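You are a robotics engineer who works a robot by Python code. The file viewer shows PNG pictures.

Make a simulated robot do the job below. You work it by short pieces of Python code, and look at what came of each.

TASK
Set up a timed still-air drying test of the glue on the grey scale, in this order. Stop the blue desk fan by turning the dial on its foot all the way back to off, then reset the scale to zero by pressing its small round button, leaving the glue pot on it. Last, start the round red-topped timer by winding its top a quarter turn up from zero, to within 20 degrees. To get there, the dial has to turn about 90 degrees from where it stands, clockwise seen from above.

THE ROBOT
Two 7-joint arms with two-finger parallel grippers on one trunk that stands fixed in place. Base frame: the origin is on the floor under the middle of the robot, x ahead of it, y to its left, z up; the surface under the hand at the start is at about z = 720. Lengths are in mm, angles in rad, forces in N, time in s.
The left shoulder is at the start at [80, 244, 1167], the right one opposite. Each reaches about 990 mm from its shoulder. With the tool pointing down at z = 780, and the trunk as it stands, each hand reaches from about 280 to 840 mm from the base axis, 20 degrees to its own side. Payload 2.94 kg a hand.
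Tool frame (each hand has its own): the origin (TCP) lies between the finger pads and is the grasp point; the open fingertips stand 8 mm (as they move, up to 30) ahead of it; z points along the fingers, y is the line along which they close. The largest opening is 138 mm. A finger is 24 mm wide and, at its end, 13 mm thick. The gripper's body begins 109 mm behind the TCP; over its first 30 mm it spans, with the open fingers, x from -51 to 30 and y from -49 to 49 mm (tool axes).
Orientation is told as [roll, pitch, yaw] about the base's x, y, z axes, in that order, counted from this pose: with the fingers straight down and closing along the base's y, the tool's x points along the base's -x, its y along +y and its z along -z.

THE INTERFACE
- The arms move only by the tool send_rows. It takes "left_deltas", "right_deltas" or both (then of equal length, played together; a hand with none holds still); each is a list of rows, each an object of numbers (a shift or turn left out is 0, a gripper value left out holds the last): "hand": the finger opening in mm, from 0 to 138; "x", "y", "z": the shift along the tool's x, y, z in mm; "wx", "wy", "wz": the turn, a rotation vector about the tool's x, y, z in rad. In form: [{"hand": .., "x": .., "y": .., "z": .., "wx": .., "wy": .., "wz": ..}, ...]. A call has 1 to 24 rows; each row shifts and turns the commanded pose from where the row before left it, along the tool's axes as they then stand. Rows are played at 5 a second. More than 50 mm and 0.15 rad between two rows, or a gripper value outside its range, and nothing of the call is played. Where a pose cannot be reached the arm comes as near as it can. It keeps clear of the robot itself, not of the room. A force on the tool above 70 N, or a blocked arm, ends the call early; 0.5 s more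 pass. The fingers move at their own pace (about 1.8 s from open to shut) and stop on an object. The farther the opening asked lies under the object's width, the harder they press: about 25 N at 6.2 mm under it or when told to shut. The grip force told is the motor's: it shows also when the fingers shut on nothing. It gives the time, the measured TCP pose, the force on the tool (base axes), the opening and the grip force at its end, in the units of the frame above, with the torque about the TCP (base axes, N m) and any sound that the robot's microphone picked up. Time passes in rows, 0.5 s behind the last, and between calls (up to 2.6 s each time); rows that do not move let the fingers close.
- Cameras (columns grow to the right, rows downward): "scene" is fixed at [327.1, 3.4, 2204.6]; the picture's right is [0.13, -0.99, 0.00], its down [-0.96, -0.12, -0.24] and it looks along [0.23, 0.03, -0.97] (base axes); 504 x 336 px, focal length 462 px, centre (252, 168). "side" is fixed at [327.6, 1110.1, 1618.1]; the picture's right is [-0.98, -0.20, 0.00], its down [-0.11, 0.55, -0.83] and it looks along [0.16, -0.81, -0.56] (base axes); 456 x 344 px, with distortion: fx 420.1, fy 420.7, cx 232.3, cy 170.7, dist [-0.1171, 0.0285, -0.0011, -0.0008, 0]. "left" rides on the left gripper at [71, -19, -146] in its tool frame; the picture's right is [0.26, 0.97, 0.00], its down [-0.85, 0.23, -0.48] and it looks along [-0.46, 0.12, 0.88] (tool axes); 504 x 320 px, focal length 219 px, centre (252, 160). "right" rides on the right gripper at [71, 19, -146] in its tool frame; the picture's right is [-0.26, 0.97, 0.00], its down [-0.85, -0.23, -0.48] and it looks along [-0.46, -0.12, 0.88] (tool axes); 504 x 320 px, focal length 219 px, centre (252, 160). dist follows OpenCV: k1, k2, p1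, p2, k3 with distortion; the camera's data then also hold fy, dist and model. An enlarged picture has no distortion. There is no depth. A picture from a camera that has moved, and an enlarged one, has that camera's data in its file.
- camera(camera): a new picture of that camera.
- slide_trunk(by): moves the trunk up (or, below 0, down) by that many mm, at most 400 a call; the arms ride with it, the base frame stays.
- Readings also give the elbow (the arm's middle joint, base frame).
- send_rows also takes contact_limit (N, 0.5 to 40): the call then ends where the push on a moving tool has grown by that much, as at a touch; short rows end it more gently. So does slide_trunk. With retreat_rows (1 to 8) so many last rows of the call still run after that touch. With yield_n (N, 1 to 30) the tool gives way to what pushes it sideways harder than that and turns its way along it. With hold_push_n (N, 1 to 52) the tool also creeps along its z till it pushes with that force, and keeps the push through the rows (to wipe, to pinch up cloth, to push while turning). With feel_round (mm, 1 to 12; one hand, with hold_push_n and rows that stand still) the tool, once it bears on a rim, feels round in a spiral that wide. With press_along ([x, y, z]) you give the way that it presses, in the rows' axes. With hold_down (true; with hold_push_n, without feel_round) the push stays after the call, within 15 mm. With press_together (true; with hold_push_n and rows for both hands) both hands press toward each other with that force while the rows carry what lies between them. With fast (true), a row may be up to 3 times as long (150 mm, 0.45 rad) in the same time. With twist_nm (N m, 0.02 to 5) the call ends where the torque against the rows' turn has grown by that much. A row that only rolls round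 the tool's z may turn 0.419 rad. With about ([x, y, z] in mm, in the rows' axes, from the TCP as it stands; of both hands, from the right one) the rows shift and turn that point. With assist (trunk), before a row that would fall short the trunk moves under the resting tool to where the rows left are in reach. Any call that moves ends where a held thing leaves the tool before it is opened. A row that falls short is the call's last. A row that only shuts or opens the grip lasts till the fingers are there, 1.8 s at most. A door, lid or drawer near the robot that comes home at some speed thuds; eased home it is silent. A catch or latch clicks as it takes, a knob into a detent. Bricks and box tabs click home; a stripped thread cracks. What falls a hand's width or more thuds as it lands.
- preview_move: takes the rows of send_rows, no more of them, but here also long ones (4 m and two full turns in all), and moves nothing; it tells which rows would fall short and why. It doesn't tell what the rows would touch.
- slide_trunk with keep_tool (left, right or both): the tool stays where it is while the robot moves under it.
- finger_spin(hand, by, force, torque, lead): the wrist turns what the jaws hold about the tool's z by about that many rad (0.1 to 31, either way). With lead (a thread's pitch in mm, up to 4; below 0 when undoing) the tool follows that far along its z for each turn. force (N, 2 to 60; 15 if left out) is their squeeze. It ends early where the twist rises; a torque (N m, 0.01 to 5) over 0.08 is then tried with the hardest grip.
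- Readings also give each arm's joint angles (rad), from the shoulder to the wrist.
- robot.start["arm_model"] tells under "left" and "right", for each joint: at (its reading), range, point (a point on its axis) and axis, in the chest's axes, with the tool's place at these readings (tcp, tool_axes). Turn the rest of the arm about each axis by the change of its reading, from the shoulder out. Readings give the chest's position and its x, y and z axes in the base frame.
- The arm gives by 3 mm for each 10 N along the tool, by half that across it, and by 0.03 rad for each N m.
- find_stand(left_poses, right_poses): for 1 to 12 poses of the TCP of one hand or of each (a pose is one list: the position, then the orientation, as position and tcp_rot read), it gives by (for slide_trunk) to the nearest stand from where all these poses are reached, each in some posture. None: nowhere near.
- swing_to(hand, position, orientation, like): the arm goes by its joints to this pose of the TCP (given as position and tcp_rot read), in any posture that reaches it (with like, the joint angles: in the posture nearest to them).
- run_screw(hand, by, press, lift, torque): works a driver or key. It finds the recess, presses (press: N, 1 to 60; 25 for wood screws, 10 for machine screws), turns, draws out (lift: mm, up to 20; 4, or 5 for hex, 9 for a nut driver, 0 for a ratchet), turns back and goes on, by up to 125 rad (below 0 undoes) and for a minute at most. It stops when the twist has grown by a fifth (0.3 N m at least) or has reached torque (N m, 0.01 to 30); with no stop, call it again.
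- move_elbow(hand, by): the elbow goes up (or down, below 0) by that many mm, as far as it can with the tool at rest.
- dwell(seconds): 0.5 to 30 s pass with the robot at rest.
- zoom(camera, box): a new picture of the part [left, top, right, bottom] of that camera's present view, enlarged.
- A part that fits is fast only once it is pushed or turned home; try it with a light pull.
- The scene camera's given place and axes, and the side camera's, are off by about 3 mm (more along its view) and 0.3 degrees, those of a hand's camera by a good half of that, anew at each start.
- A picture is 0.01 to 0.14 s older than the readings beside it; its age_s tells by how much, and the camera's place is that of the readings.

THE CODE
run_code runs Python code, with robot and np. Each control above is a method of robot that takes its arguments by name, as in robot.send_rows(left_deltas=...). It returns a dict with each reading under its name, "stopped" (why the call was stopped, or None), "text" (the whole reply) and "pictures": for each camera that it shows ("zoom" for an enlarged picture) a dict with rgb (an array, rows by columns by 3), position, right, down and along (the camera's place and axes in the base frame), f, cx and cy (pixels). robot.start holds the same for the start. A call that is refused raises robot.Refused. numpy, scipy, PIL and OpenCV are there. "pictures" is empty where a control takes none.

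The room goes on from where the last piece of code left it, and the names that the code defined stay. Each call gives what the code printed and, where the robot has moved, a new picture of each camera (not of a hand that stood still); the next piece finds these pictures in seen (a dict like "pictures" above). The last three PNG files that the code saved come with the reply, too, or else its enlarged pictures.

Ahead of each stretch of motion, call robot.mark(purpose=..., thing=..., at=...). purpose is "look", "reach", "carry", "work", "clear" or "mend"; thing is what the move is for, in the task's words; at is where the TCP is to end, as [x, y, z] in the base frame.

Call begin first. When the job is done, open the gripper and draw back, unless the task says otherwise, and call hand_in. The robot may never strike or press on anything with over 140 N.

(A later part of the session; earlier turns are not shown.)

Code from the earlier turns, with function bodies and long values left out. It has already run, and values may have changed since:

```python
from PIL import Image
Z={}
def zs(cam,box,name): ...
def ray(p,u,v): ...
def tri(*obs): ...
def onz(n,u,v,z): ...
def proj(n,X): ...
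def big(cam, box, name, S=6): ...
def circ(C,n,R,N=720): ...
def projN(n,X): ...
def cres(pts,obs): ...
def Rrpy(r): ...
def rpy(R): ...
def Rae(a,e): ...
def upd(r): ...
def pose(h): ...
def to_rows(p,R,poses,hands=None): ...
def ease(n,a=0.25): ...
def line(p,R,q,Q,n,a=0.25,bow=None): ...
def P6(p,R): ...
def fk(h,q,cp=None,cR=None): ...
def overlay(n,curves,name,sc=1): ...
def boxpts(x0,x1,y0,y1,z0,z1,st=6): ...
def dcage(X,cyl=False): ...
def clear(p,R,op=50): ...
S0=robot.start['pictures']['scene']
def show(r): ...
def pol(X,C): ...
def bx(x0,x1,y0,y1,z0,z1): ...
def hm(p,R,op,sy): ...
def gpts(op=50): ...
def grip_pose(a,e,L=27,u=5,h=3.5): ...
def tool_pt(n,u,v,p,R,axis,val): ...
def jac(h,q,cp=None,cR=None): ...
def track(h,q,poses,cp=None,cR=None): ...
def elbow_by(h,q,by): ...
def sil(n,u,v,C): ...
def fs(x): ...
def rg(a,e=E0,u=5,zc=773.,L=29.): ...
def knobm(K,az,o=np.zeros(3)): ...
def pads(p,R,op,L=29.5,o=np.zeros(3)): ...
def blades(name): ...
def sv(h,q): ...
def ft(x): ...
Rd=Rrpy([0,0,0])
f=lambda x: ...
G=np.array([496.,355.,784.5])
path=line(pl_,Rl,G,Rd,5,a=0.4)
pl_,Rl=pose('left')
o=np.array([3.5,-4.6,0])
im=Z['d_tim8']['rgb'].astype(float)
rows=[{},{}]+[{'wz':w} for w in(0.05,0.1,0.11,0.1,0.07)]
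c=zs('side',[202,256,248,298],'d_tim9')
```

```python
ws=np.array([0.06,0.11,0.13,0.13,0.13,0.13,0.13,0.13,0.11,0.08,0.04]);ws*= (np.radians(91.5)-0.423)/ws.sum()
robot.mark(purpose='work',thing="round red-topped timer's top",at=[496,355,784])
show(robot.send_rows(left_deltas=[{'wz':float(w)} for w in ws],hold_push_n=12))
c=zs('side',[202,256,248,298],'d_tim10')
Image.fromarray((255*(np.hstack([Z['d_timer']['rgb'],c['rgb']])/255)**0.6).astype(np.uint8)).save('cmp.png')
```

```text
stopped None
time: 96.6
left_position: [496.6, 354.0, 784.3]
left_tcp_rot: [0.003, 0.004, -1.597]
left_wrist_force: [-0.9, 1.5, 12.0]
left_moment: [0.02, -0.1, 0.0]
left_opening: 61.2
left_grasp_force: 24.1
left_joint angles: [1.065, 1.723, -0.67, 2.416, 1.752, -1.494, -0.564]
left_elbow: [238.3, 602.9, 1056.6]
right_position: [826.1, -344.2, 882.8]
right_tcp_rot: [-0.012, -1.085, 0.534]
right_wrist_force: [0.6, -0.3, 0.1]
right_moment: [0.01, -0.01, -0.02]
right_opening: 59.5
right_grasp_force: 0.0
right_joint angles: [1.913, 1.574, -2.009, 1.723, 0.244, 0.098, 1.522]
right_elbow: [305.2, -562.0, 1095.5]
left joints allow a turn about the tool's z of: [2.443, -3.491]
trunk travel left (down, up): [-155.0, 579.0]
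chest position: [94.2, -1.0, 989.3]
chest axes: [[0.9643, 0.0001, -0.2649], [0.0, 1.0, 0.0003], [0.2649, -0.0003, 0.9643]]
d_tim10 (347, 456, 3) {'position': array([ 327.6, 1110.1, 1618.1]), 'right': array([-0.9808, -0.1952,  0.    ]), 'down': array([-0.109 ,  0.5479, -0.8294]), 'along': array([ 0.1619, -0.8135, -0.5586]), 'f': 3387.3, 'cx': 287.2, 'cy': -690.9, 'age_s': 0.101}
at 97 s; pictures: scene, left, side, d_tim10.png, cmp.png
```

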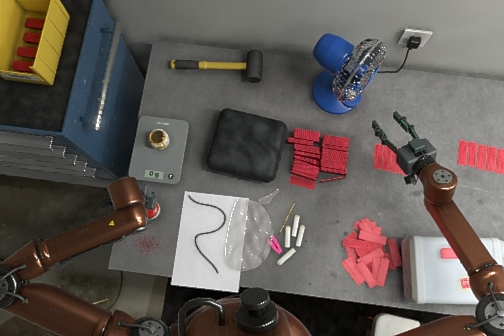

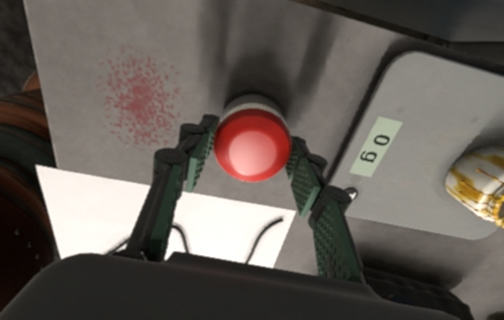

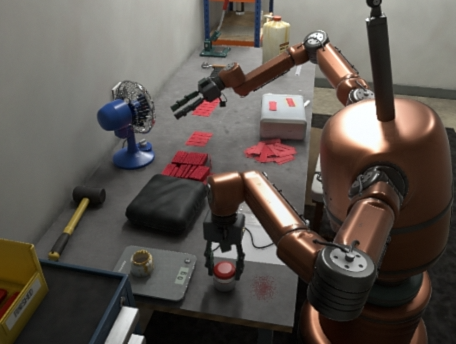

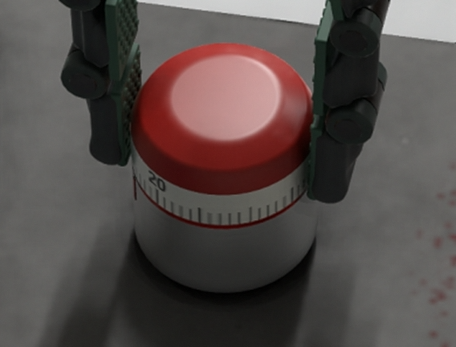

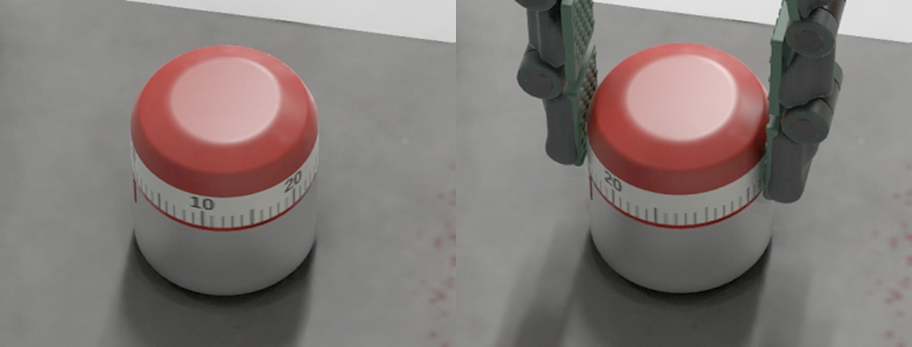

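```python
robot.mark(purpose='clear',thing='round red-topped timer',at=[496,354,890])
rows=[{'z':-3.3},{'hand':80.},{'z':-8.,'hand':100.},{'z':-18.},{'z':-25.},{'z':-25.},{'z':-18.},{'z':-9.},{'z':-3.}]
show(robot.send_rows(left_deltas=rows))
c=zs('side',[202,256,248,298],'d_tim11');e=zs('side',[110,235,250,315],'d_scale2');g=zs('side',[122,134,156,162],'d_dial12')
b1=blades('');upd(robot.dwell(seconds=1.0));b2=blades('')
Image.fromarray(np.hstack([(255*(c['rgb']/255)**0.6).astype(np.uint8),e['rgb']])).save('f1.png')
Image.fromarray(np.hstack([g['rgb'],b1,b2])).save('f2.png')
sc=robot.camera(camera='scene')['pictures']['scene']['rgb']
Image.fromarray((S0['rgb']/2+sc/2).astype(np.uint8)).resize((1008,672)).save('f3.png')
```

```text
stopped None
time: 99.2
left_position: [496.2, 353.5, 887.0]
left_tcp_rot: [-0.003, 0.003, -1.601]
left_wrist_force: [0.0, -0.3, -0.3]
left_moment: [-0.01, 0.0, -0.03]
left_opening: 100.2
left_grasp_force: 0.1
left_joint angles: [1.25, 1.728, -0.534, 2.32, 2.004, -1.717, -0.576]
left_elbow: [240.0, 594.0, 1077.1]
right_position: [826.5, -343.9, 882.4]
right_tcp_rot: [-0.012, -1.083, 0.535]
right_wrist_force: [-0.1, -0.4, 0.1]
right_moment: [-0.01, 0.05, -0.03]
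right_opening: 59.5
right_grasp_force: 0.0
right_joint angles: [1.915, 1.574, -2.009, 1.723, 0.244, 0.098, 1.522]
right_elbow: [305.2, -562.0, 1095.5]
left joints allow a turn about the tool's z of: [2.443, -3.491]
trunk travel left (down, up): [-157.0, 577.0]
chest position: [96.0, 0.3, 989.4]
chest axes: [[0.9641, 0.0, -0.2656], [0.0, 1.0, 0.0], [0.2656, 0.0, 0.9641]]
d_tim11 (347, 456, 3) {'position': array([ 327.6, 1110.1, 1618.1]), 'right': array([-0.9808, -0.1952,  0.    ]), 'down': array([-0.109 ,  0.5479, -0.8294]), 'along': array([ 0.1619, -0.8135, -0.5586]), 'f': 3387.3, 'cx': 287.2, 'cy': -690.9, 'age_s': 0.097}
d_scale2 (347, 456, 3) {'position': array([ 327.6, 1110.1, 1618.1]), 'right': array([-0.9808, -0.1952,  0.    ]), 'down': array([-0.109 ,  0.5479, -0.8294]), 'along': array([ 0.1619, -0.8135, -0.5586]), 'f': 1337.5, 'cx': 398.5, 'cy': -164.4, 'age_s': 0.097}
d_dial12 (347, 456, 3) {'position': array([ 327.6, 1110.1, 1618.1]), 'right': array([-0.9808, -0.1952,  0.    ]), 'down': array([-0.109 ,  0.5479, -0.8294]), 'along': array([ 0.1619, -0.8135, -0.5586]), 'f': 5164.6, 'cx': 1381.8, 'cy': 453.7, 'age_s': 0.097}
at 100 s; pictures: scene, left, side, f1.png, f2.png, f3.png
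```

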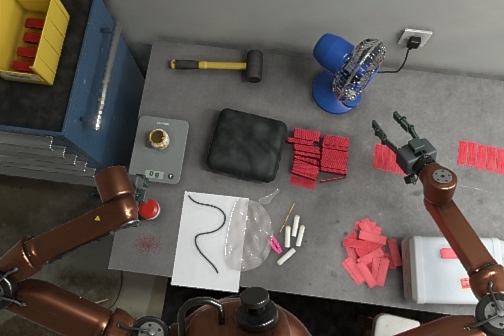

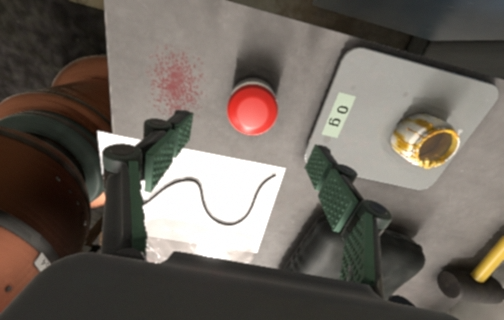

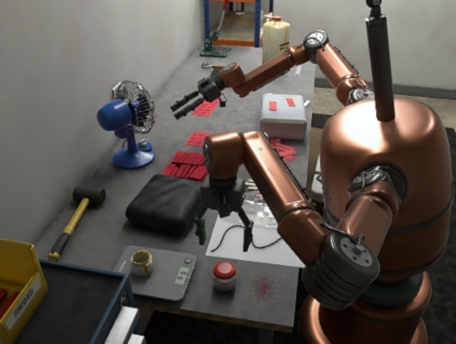

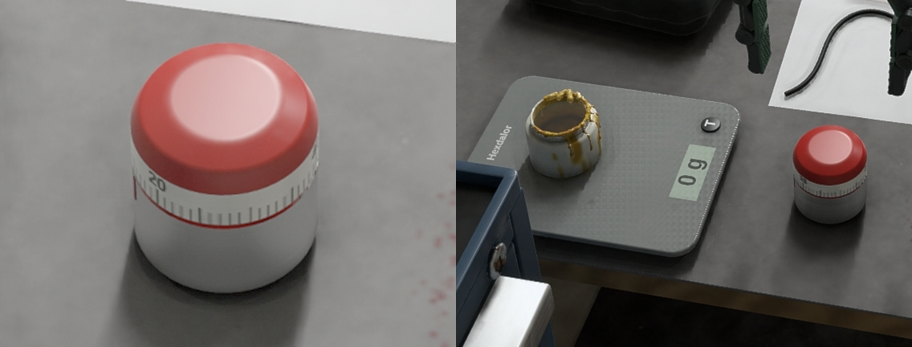

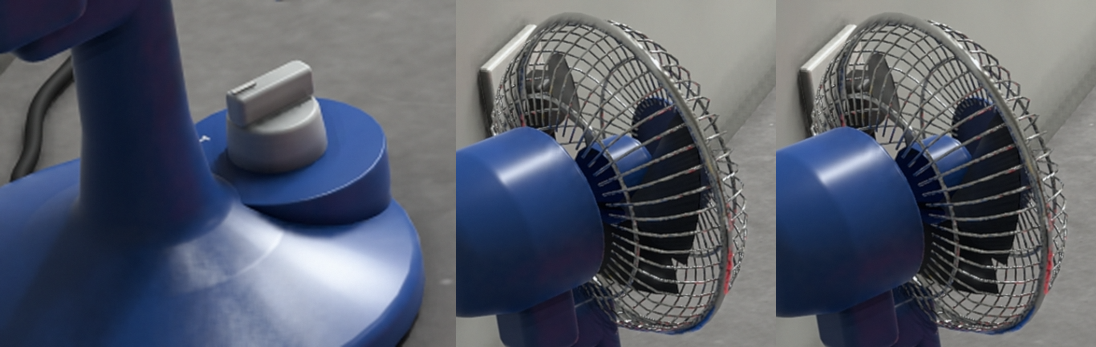

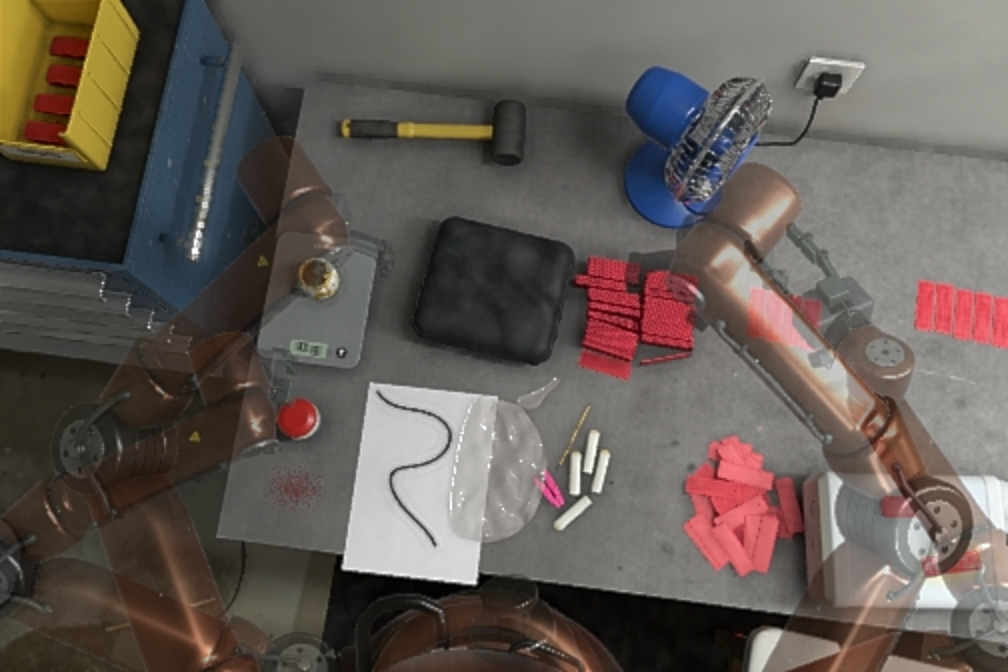

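Request:
hand_in()

```text
Handed in.
```

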